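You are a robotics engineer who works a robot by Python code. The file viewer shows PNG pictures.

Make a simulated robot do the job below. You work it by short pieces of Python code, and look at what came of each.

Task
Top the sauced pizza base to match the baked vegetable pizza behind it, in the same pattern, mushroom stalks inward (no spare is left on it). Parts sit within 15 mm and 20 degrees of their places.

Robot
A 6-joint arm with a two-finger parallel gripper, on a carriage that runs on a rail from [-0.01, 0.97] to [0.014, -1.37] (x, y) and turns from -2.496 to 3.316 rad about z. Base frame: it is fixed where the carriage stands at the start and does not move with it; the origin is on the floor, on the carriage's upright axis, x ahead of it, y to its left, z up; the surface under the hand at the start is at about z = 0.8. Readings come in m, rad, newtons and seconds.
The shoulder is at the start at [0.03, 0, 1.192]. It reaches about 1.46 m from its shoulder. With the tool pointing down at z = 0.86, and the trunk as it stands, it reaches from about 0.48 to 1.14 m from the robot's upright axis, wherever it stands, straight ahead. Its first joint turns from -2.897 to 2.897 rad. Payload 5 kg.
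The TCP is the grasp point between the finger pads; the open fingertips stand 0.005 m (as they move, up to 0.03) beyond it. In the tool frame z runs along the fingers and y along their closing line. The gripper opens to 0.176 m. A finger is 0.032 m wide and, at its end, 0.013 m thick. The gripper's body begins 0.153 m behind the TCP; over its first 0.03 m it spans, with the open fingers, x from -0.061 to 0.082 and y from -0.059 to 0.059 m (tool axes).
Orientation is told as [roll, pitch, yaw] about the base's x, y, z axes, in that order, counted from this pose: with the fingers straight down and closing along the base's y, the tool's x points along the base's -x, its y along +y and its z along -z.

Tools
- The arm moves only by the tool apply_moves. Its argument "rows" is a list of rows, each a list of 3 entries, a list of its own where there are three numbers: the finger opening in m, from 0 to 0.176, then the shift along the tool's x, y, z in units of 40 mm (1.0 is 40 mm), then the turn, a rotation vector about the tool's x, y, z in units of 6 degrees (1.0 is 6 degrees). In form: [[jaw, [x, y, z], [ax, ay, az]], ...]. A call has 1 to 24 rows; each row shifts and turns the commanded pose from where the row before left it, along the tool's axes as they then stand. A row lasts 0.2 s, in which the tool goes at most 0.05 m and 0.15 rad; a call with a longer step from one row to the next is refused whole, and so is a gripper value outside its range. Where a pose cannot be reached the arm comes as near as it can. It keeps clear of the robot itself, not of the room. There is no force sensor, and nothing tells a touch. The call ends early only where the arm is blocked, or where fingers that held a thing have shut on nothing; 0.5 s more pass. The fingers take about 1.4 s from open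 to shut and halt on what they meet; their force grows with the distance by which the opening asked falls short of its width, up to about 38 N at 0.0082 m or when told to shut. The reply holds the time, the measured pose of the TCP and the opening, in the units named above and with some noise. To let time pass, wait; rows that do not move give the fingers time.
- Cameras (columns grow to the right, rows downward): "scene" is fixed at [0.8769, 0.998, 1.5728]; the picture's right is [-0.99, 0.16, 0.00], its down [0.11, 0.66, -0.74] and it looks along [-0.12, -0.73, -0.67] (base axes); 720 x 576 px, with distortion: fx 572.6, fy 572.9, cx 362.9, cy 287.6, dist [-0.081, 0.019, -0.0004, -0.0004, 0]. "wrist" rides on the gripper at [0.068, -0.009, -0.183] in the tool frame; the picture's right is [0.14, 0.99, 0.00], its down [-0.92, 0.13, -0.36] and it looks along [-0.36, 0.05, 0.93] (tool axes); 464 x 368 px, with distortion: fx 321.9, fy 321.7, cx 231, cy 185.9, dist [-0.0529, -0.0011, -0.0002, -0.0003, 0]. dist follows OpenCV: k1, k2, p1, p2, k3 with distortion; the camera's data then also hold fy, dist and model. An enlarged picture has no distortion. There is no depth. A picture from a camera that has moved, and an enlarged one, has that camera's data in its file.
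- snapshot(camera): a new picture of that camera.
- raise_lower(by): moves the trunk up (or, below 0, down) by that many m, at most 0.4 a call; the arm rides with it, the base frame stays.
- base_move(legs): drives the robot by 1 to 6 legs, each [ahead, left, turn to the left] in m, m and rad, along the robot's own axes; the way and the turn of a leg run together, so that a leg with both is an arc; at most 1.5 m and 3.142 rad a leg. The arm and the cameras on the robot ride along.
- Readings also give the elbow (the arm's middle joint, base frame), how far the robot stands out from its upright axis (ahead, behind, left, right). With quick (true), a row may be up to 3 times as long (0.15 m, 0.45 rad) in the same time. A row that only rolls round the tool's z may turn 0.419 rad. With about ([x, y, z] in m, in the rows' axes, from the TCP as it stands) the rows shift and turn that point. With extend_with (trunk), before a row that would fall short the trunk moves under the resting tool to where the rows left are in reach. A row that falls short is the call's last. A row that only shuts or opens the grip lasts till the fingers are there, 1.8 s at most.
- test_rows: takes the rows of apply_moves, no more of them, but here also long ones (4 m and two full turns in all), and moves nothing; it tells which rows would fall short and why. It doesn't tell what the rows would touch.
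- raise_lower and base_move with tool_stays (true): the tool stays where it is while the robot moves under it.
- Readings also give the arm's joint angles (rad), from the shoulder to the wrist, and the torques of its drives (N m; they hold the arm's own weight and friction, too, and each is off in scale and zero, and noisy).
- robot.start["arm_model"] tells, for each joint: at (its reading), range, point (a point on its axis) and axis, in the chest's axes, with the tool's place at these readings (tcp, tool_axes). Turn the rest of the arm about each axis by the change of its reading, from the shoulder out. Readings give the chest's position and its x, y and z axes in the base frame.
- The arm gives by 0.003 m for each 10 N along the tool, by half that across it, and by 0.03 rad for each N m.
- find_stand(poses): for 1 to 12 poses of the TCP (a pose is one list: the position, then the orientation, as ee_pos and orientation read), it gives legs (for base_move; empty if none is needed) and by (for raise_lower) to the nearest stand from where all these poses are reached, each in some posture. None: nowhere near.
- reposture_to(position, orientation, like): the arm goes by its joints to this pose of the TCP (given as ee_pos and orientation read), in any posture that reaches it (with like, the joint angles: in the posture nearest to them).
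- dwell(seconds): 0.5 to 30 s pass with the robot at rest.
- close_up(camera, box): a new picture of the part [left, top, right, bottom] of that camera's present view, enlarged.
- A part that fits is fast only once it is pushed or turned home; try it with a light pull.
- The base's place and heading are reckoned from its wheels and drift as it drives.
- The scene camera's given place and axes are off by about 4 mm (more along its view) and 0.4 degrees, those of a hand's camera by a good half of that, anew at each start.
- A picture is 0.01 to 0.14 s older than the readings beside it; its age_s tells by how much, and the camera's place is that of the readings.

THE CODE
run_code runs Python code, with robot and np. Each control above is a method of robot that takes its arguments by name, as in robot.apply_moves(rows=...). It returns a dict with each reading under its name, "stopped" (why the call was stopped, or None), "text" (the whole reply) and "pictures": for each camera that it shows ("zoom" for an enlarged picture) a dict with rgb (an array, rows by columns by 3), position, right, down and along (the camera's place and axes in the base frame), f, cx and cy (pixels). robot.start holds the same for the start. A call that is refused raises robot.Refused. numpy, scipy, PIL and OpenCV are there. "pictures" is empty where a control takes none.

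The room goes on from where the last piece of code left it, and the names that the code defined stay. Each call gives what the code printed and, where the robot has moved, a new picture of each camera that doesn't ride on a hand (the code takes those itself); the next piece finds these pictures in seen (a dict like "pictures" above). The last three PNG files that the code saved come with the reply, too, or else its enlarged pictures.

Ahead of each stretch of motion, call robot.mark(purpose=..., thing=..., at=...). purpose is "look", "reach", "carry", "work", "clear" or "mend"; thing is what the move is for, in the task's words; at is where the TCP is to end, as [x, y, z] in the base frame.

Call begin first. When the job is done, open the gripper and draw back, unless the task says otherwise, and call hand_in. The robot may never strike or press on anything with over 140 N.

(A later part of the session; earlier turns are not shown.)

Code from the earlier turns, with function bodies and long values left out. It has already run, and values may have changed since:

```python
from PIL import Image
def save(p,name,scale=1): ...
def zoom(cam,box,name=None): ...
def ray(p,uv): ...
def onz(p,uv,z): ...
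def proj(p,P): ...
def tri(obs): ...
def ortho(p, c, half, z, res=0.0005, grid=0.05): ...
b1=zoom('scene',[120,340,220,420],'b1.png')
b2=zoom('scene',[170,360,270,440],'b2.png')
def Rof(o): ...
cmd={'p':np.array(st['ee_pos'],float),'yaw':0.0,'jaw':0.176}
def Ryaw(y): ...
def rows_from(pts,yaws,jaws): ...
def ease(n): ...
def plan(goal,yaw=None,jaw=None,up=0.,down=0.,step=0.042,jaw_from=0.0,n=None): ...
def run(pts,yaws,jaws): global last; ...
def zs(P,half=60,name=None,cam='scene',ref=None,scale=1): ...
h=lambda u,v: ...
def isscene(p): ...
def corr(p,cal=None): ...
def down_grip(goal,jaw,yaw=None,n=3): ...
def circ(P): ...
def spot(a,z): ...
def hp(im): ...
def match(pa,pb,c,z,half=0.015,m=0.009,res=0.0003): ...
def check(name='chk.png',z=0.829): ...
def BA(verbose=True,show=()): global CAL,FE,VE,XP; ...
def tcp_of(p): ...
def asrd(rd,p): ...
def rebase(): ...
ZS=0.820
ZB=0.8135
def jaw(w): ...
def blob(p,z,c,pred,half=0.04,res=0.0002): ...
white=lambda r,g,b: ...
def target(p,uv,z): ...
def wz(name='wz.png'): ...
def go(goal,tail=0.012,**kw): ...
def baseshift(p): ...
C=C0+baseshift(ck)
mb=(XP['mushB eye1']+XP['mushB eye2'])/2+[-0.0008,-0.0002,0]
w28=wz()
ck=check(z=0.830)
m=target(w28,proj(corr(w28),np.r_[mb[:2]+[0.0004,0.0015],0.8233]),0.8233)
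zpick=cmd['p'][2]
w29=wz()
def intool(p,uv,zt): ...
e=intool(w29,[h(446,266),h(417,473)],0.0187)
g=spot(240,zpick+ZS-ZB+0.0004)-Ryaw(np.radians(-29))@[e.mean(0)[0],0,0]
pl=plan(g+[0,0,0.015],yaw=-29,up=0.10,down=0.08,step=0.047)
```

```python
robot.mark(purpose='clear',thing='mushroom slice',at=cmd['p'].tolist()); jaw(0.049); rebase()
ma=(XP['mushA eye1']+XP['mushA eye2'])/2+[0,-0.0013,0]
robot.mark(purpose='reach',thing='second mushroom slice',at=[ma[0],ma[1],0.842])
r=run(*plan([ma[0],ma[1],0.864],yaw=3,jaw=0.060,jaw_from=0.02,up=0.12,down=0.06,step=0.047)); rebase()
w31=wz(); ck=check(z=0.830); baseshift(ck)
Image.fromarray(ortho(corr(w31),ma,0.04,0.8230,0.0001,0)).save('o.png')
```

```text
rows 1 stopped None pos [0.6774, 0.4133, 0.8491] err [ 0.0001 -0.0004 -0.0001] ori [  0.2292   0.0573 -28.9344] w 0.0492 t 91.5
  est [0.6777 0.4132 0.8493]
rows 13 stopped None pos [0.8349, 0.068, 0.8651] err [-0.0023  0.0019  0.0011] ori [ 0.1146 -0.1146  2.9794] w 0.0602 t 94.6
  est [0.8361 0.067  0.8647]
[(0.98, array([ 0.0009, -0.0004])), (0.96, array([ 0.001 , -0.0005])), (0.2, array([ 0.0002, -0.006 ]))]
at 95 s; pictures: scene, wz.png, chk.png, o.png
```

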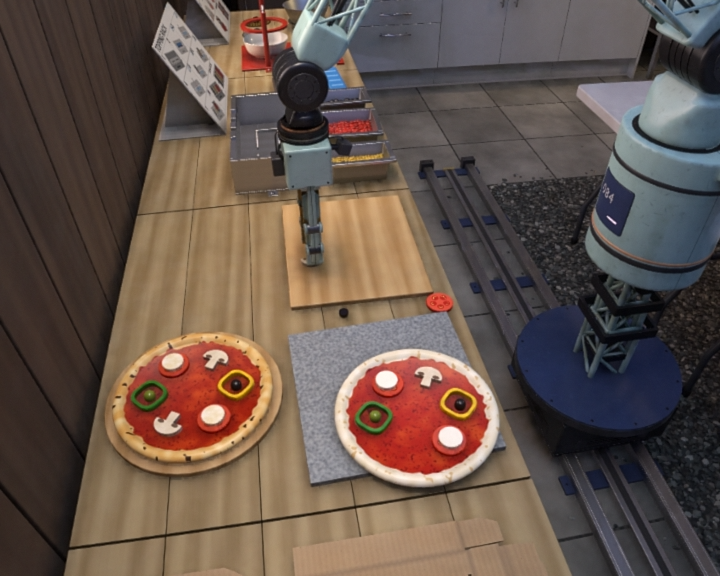

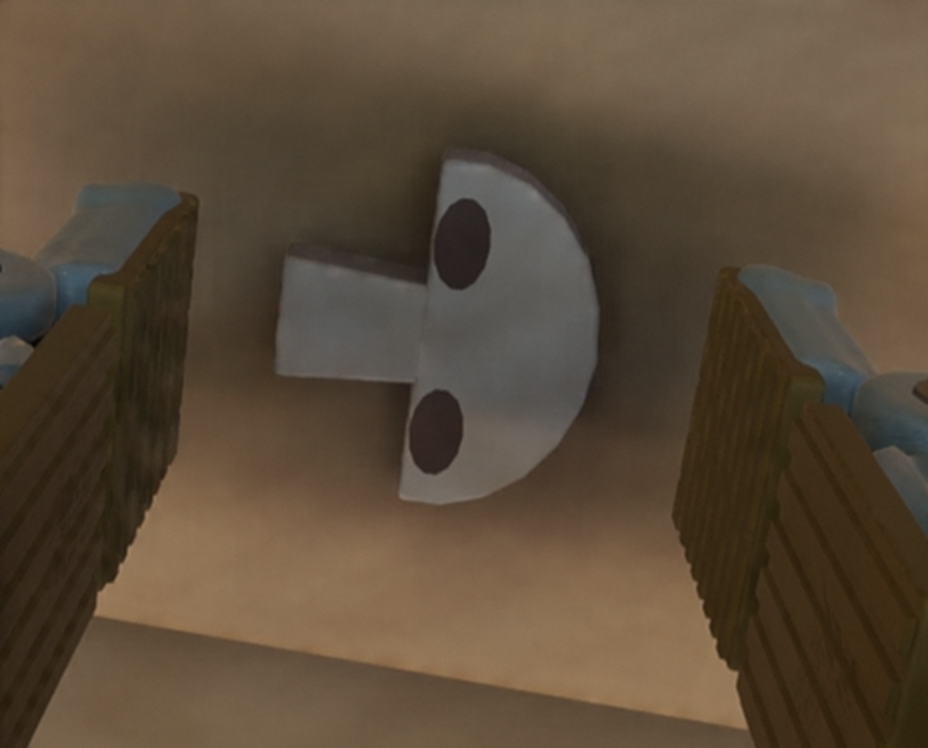

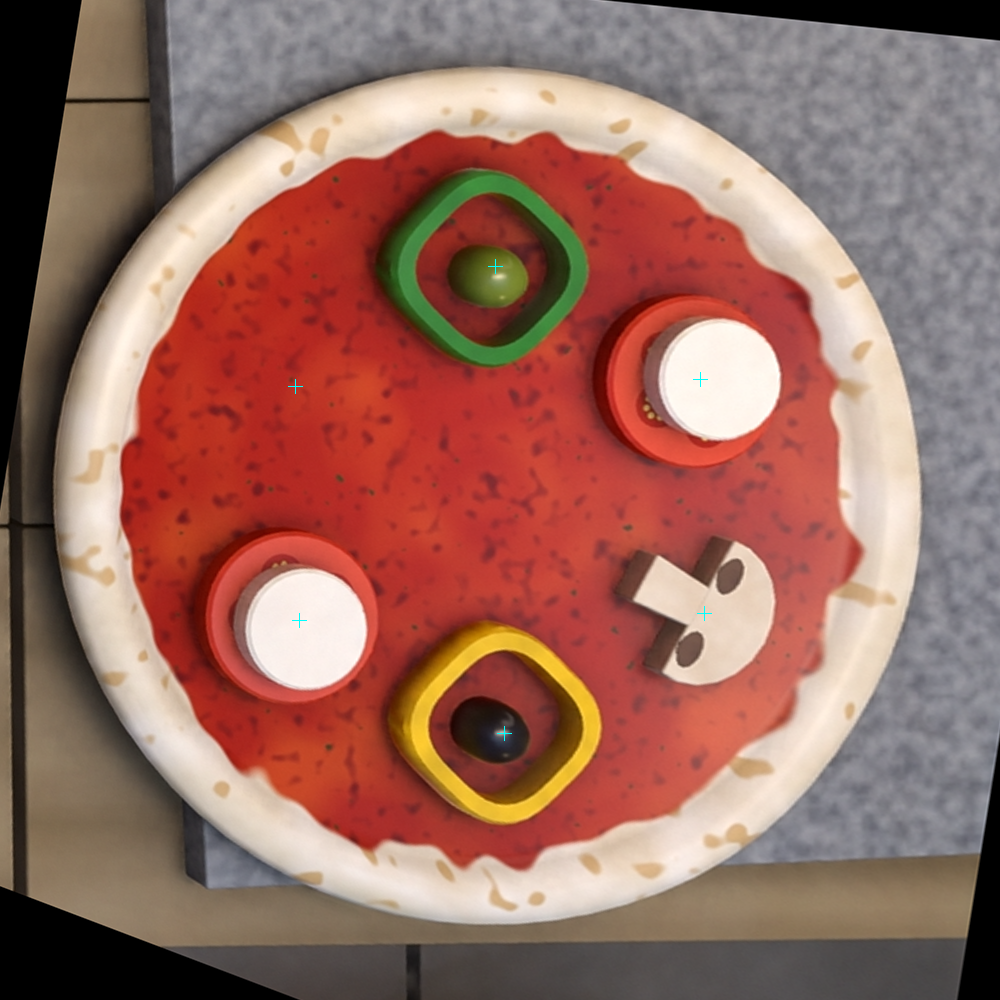

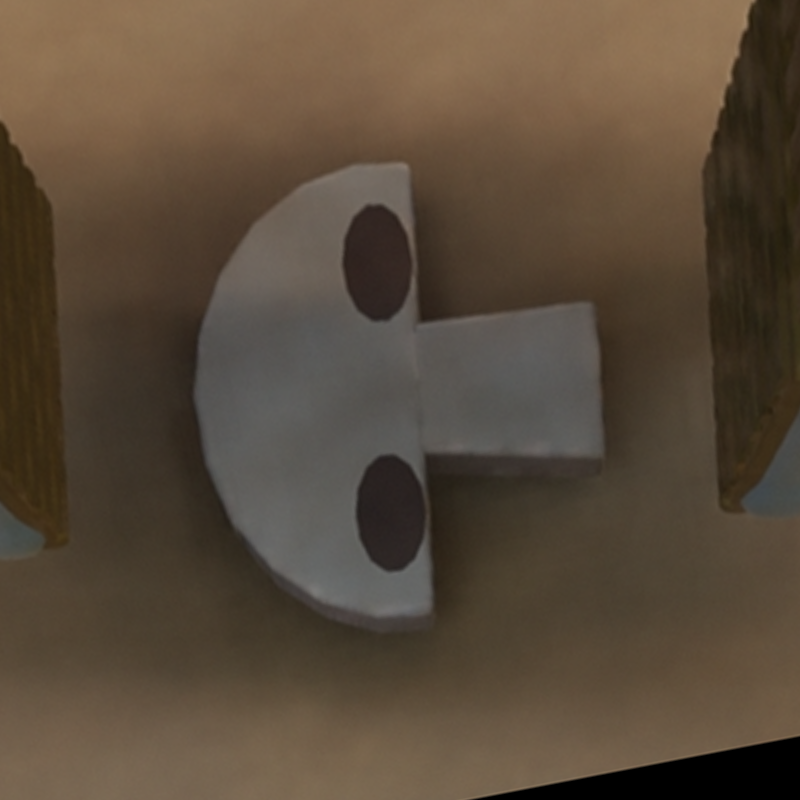

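```python
m=target(w31,proj(corr(w31),np.r_[ma[:2]+[0.0012,0.0002],0.823]),0.823)
r=down_grip([m[0],m[1],0.8418],0.0372); rebase(); zpick=cmd['p'][2]
w32=wz('wz0.png')
if r['stopped'] is None and r['width']>0.0395:
    g=spot(60,zpick+ZS-ZB+0.0004)
    robot.mark(purpose='carry',thing='second mushroom slice',at=g.tolist())
    r=go(g,tail=0.018,yaw=-29,up=0.10,down=0.09); print(g)
    w33=wz(); s33=zs(cmd['p']-[0,0,.01],60,'s.png')
```

```text
seen [0.8384 0.0662 0.823 ] rel [ 0.0021 -0.0005 -0.0419]
rows 4 stopped None pos [0.8399, 0.0684, 0.8407] err [ 0.0017  0.0019 -0.0011] ori [0.     0.     2.9794] w 0.0408 t 96.3
  est [0.8394 0.0678 0.8415]
rows 18 stopped None pos [0.7419, 0.5375, 0.8474] err [-0.0017 -0.0001 -0.001 ] ori [  0.1146   0.     -28.7625] w 0.0408 t 100.2
  est [0.7428 0.5369 0.8479]
[0.7436 0.5376 0.8484]
at 100 s; pictures: scene, wz0.png, wz.png, s.png
```

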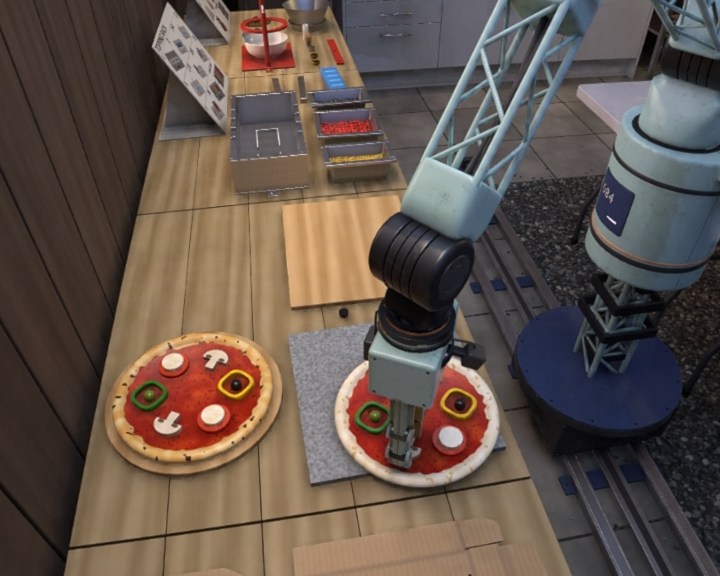

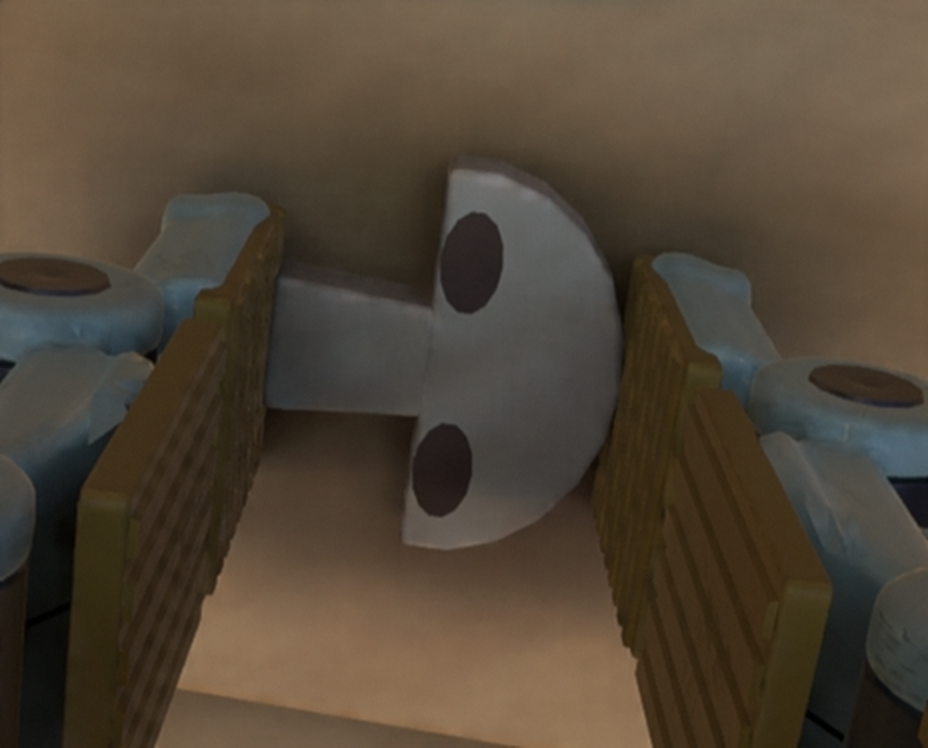

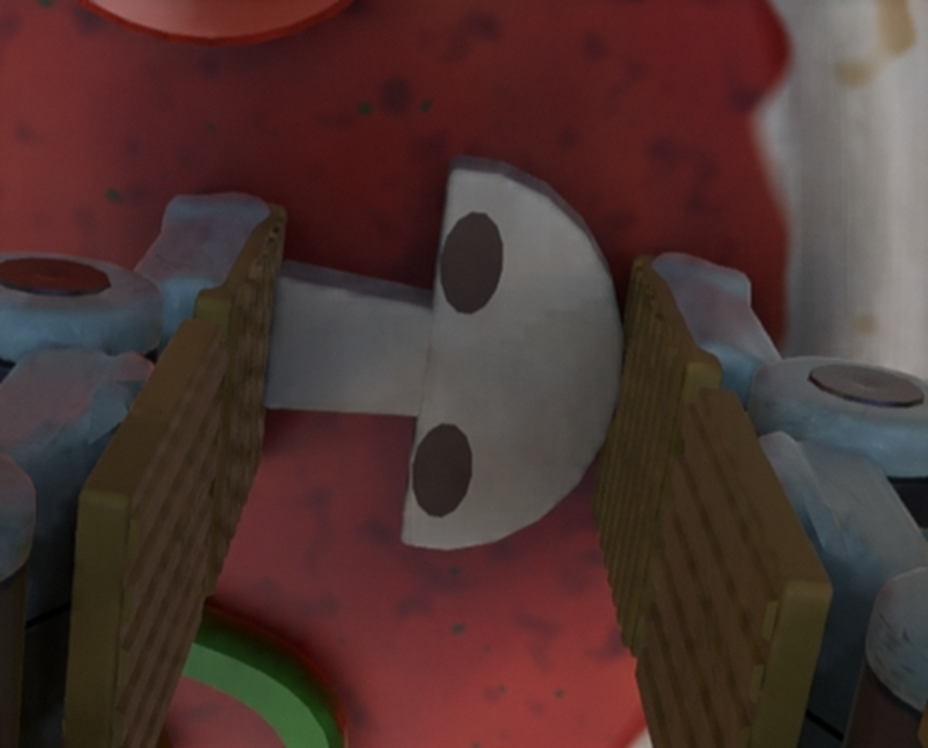

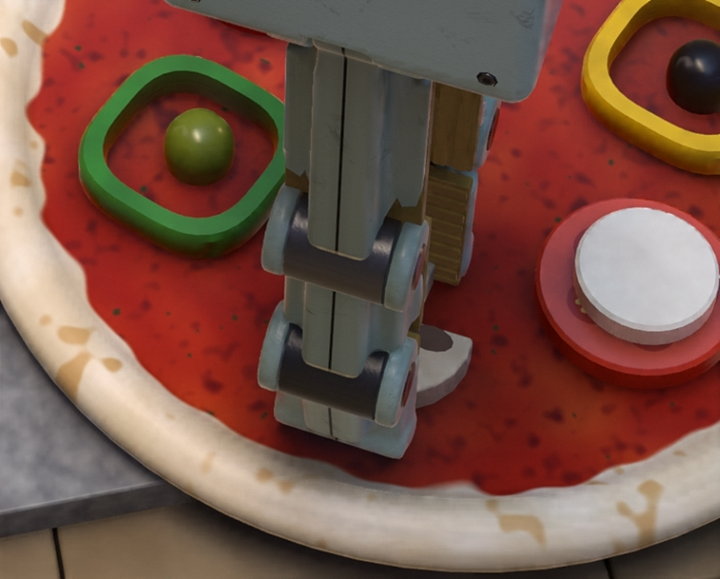

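```python
end=[0.68,0.40,1.06]
robot.mark(purpose='clear',thing='topped pizza',at=end); jaw(0.049); rebase()
r=run(*plan(end,jaw=0.176,jaw_from=0.04,up=0.16,step=0.045))
ck=check(z=0.830); baseshift(ck)
zb2=zoom('scene',[95,315,295,485])
CM=(onz(corr(b1),(212,390),0.8286)+onz(corr(b2),(475,167),0.8286))[:2]/2+[0.0005,-0.0008]
a=ortho(corr(zb2),CM,0.15,0.8286,0.0004,0); b=ortho(corr(ck),C,0.15,0.8298,0.0004,0)
Image.fromarray(np.hstack([a,b])).save('cmp.png')
Image.fromarray((a//2+b//2)).save('blend.png')
t9=zoom('scene',[255,175,465,345],'t8.png')
```

```text
rows 1 stopped None pos [0.742, 0.5374, 0.8478] err [-0.0008  0.0005 -0.0001] ori [  0.1719  -0.0573 -28.7625] w 0.0491 t 101.0
  est [0.7426 0.5367 0.8481]
rows 9 stopped None pos [0.6811, 0.3998, 1.0566] err [ 0.0011 -0.0002 -0.0034] ori [  0.4584  -0.2292 -28.8771] w 0.1757 t 103.2
[(0.98, array([ 0.0009, -0.0004])), (0.27, array([ 0.0034, -0.0054])), (0.2, array([ 0.0002, -0.006 ]))]
at 103 s; pictures: scene, cmp.png, blend.png, t8.png
```

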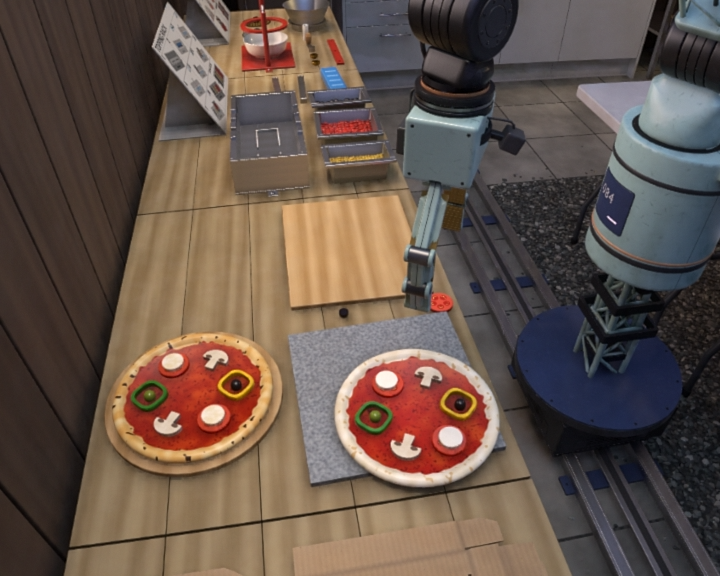

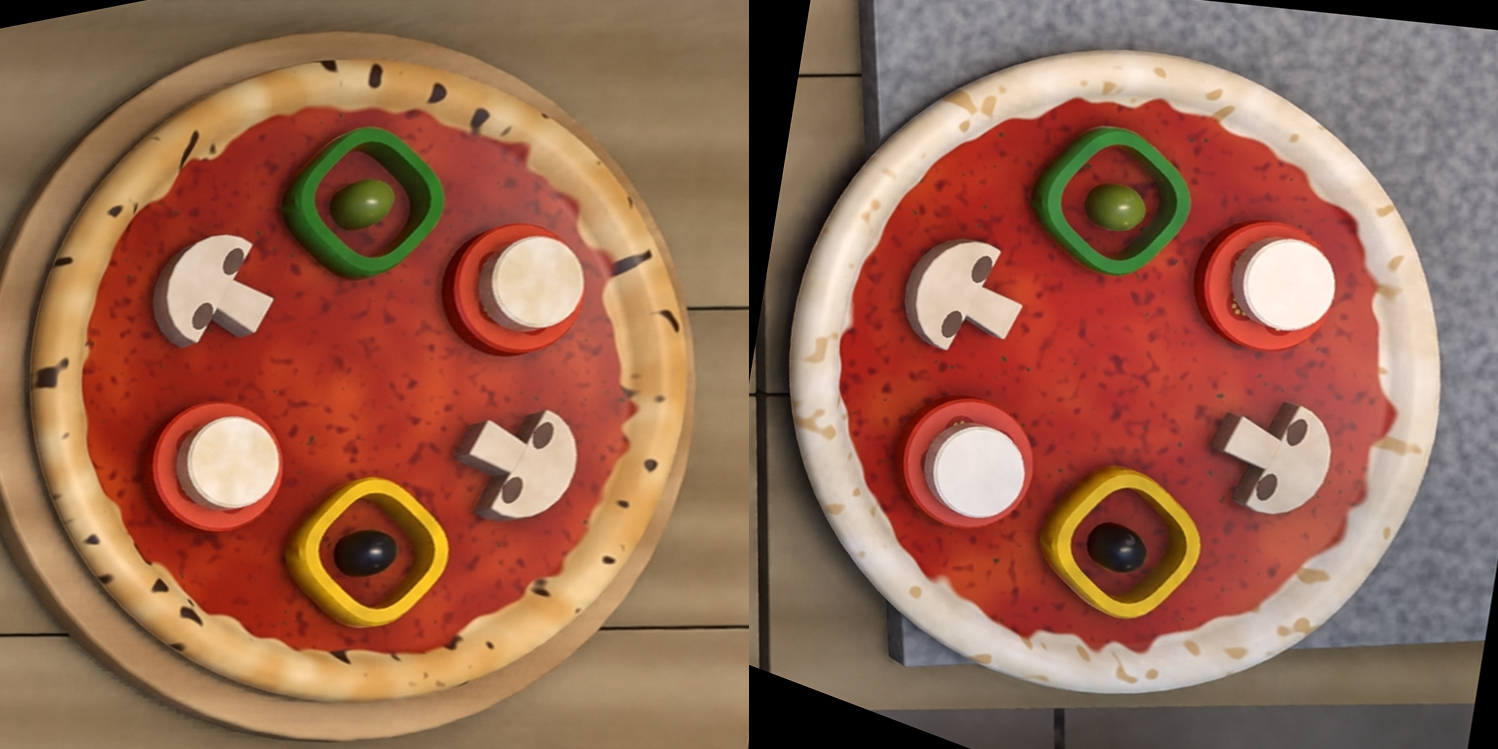

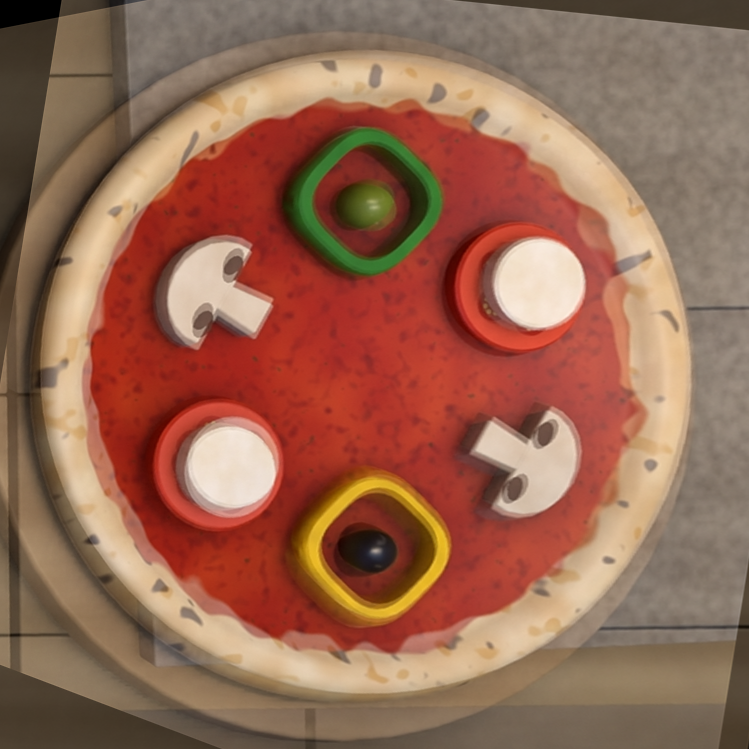

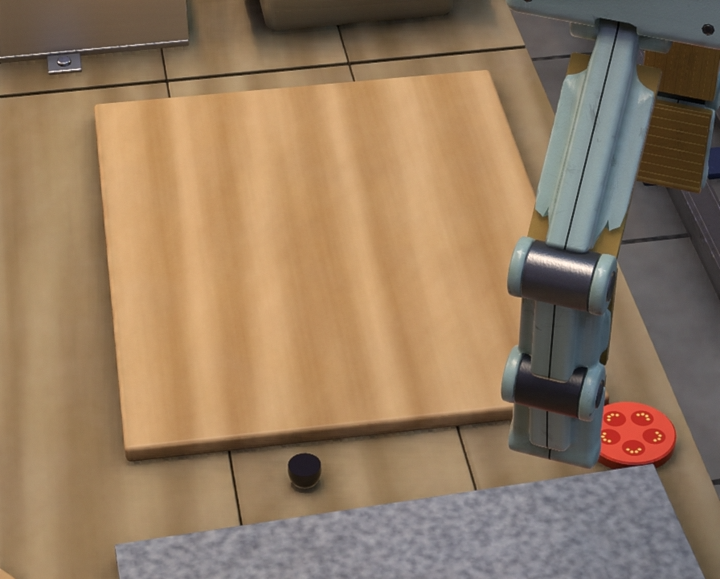

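Request:
hand_in()

```text
Handed in.
```

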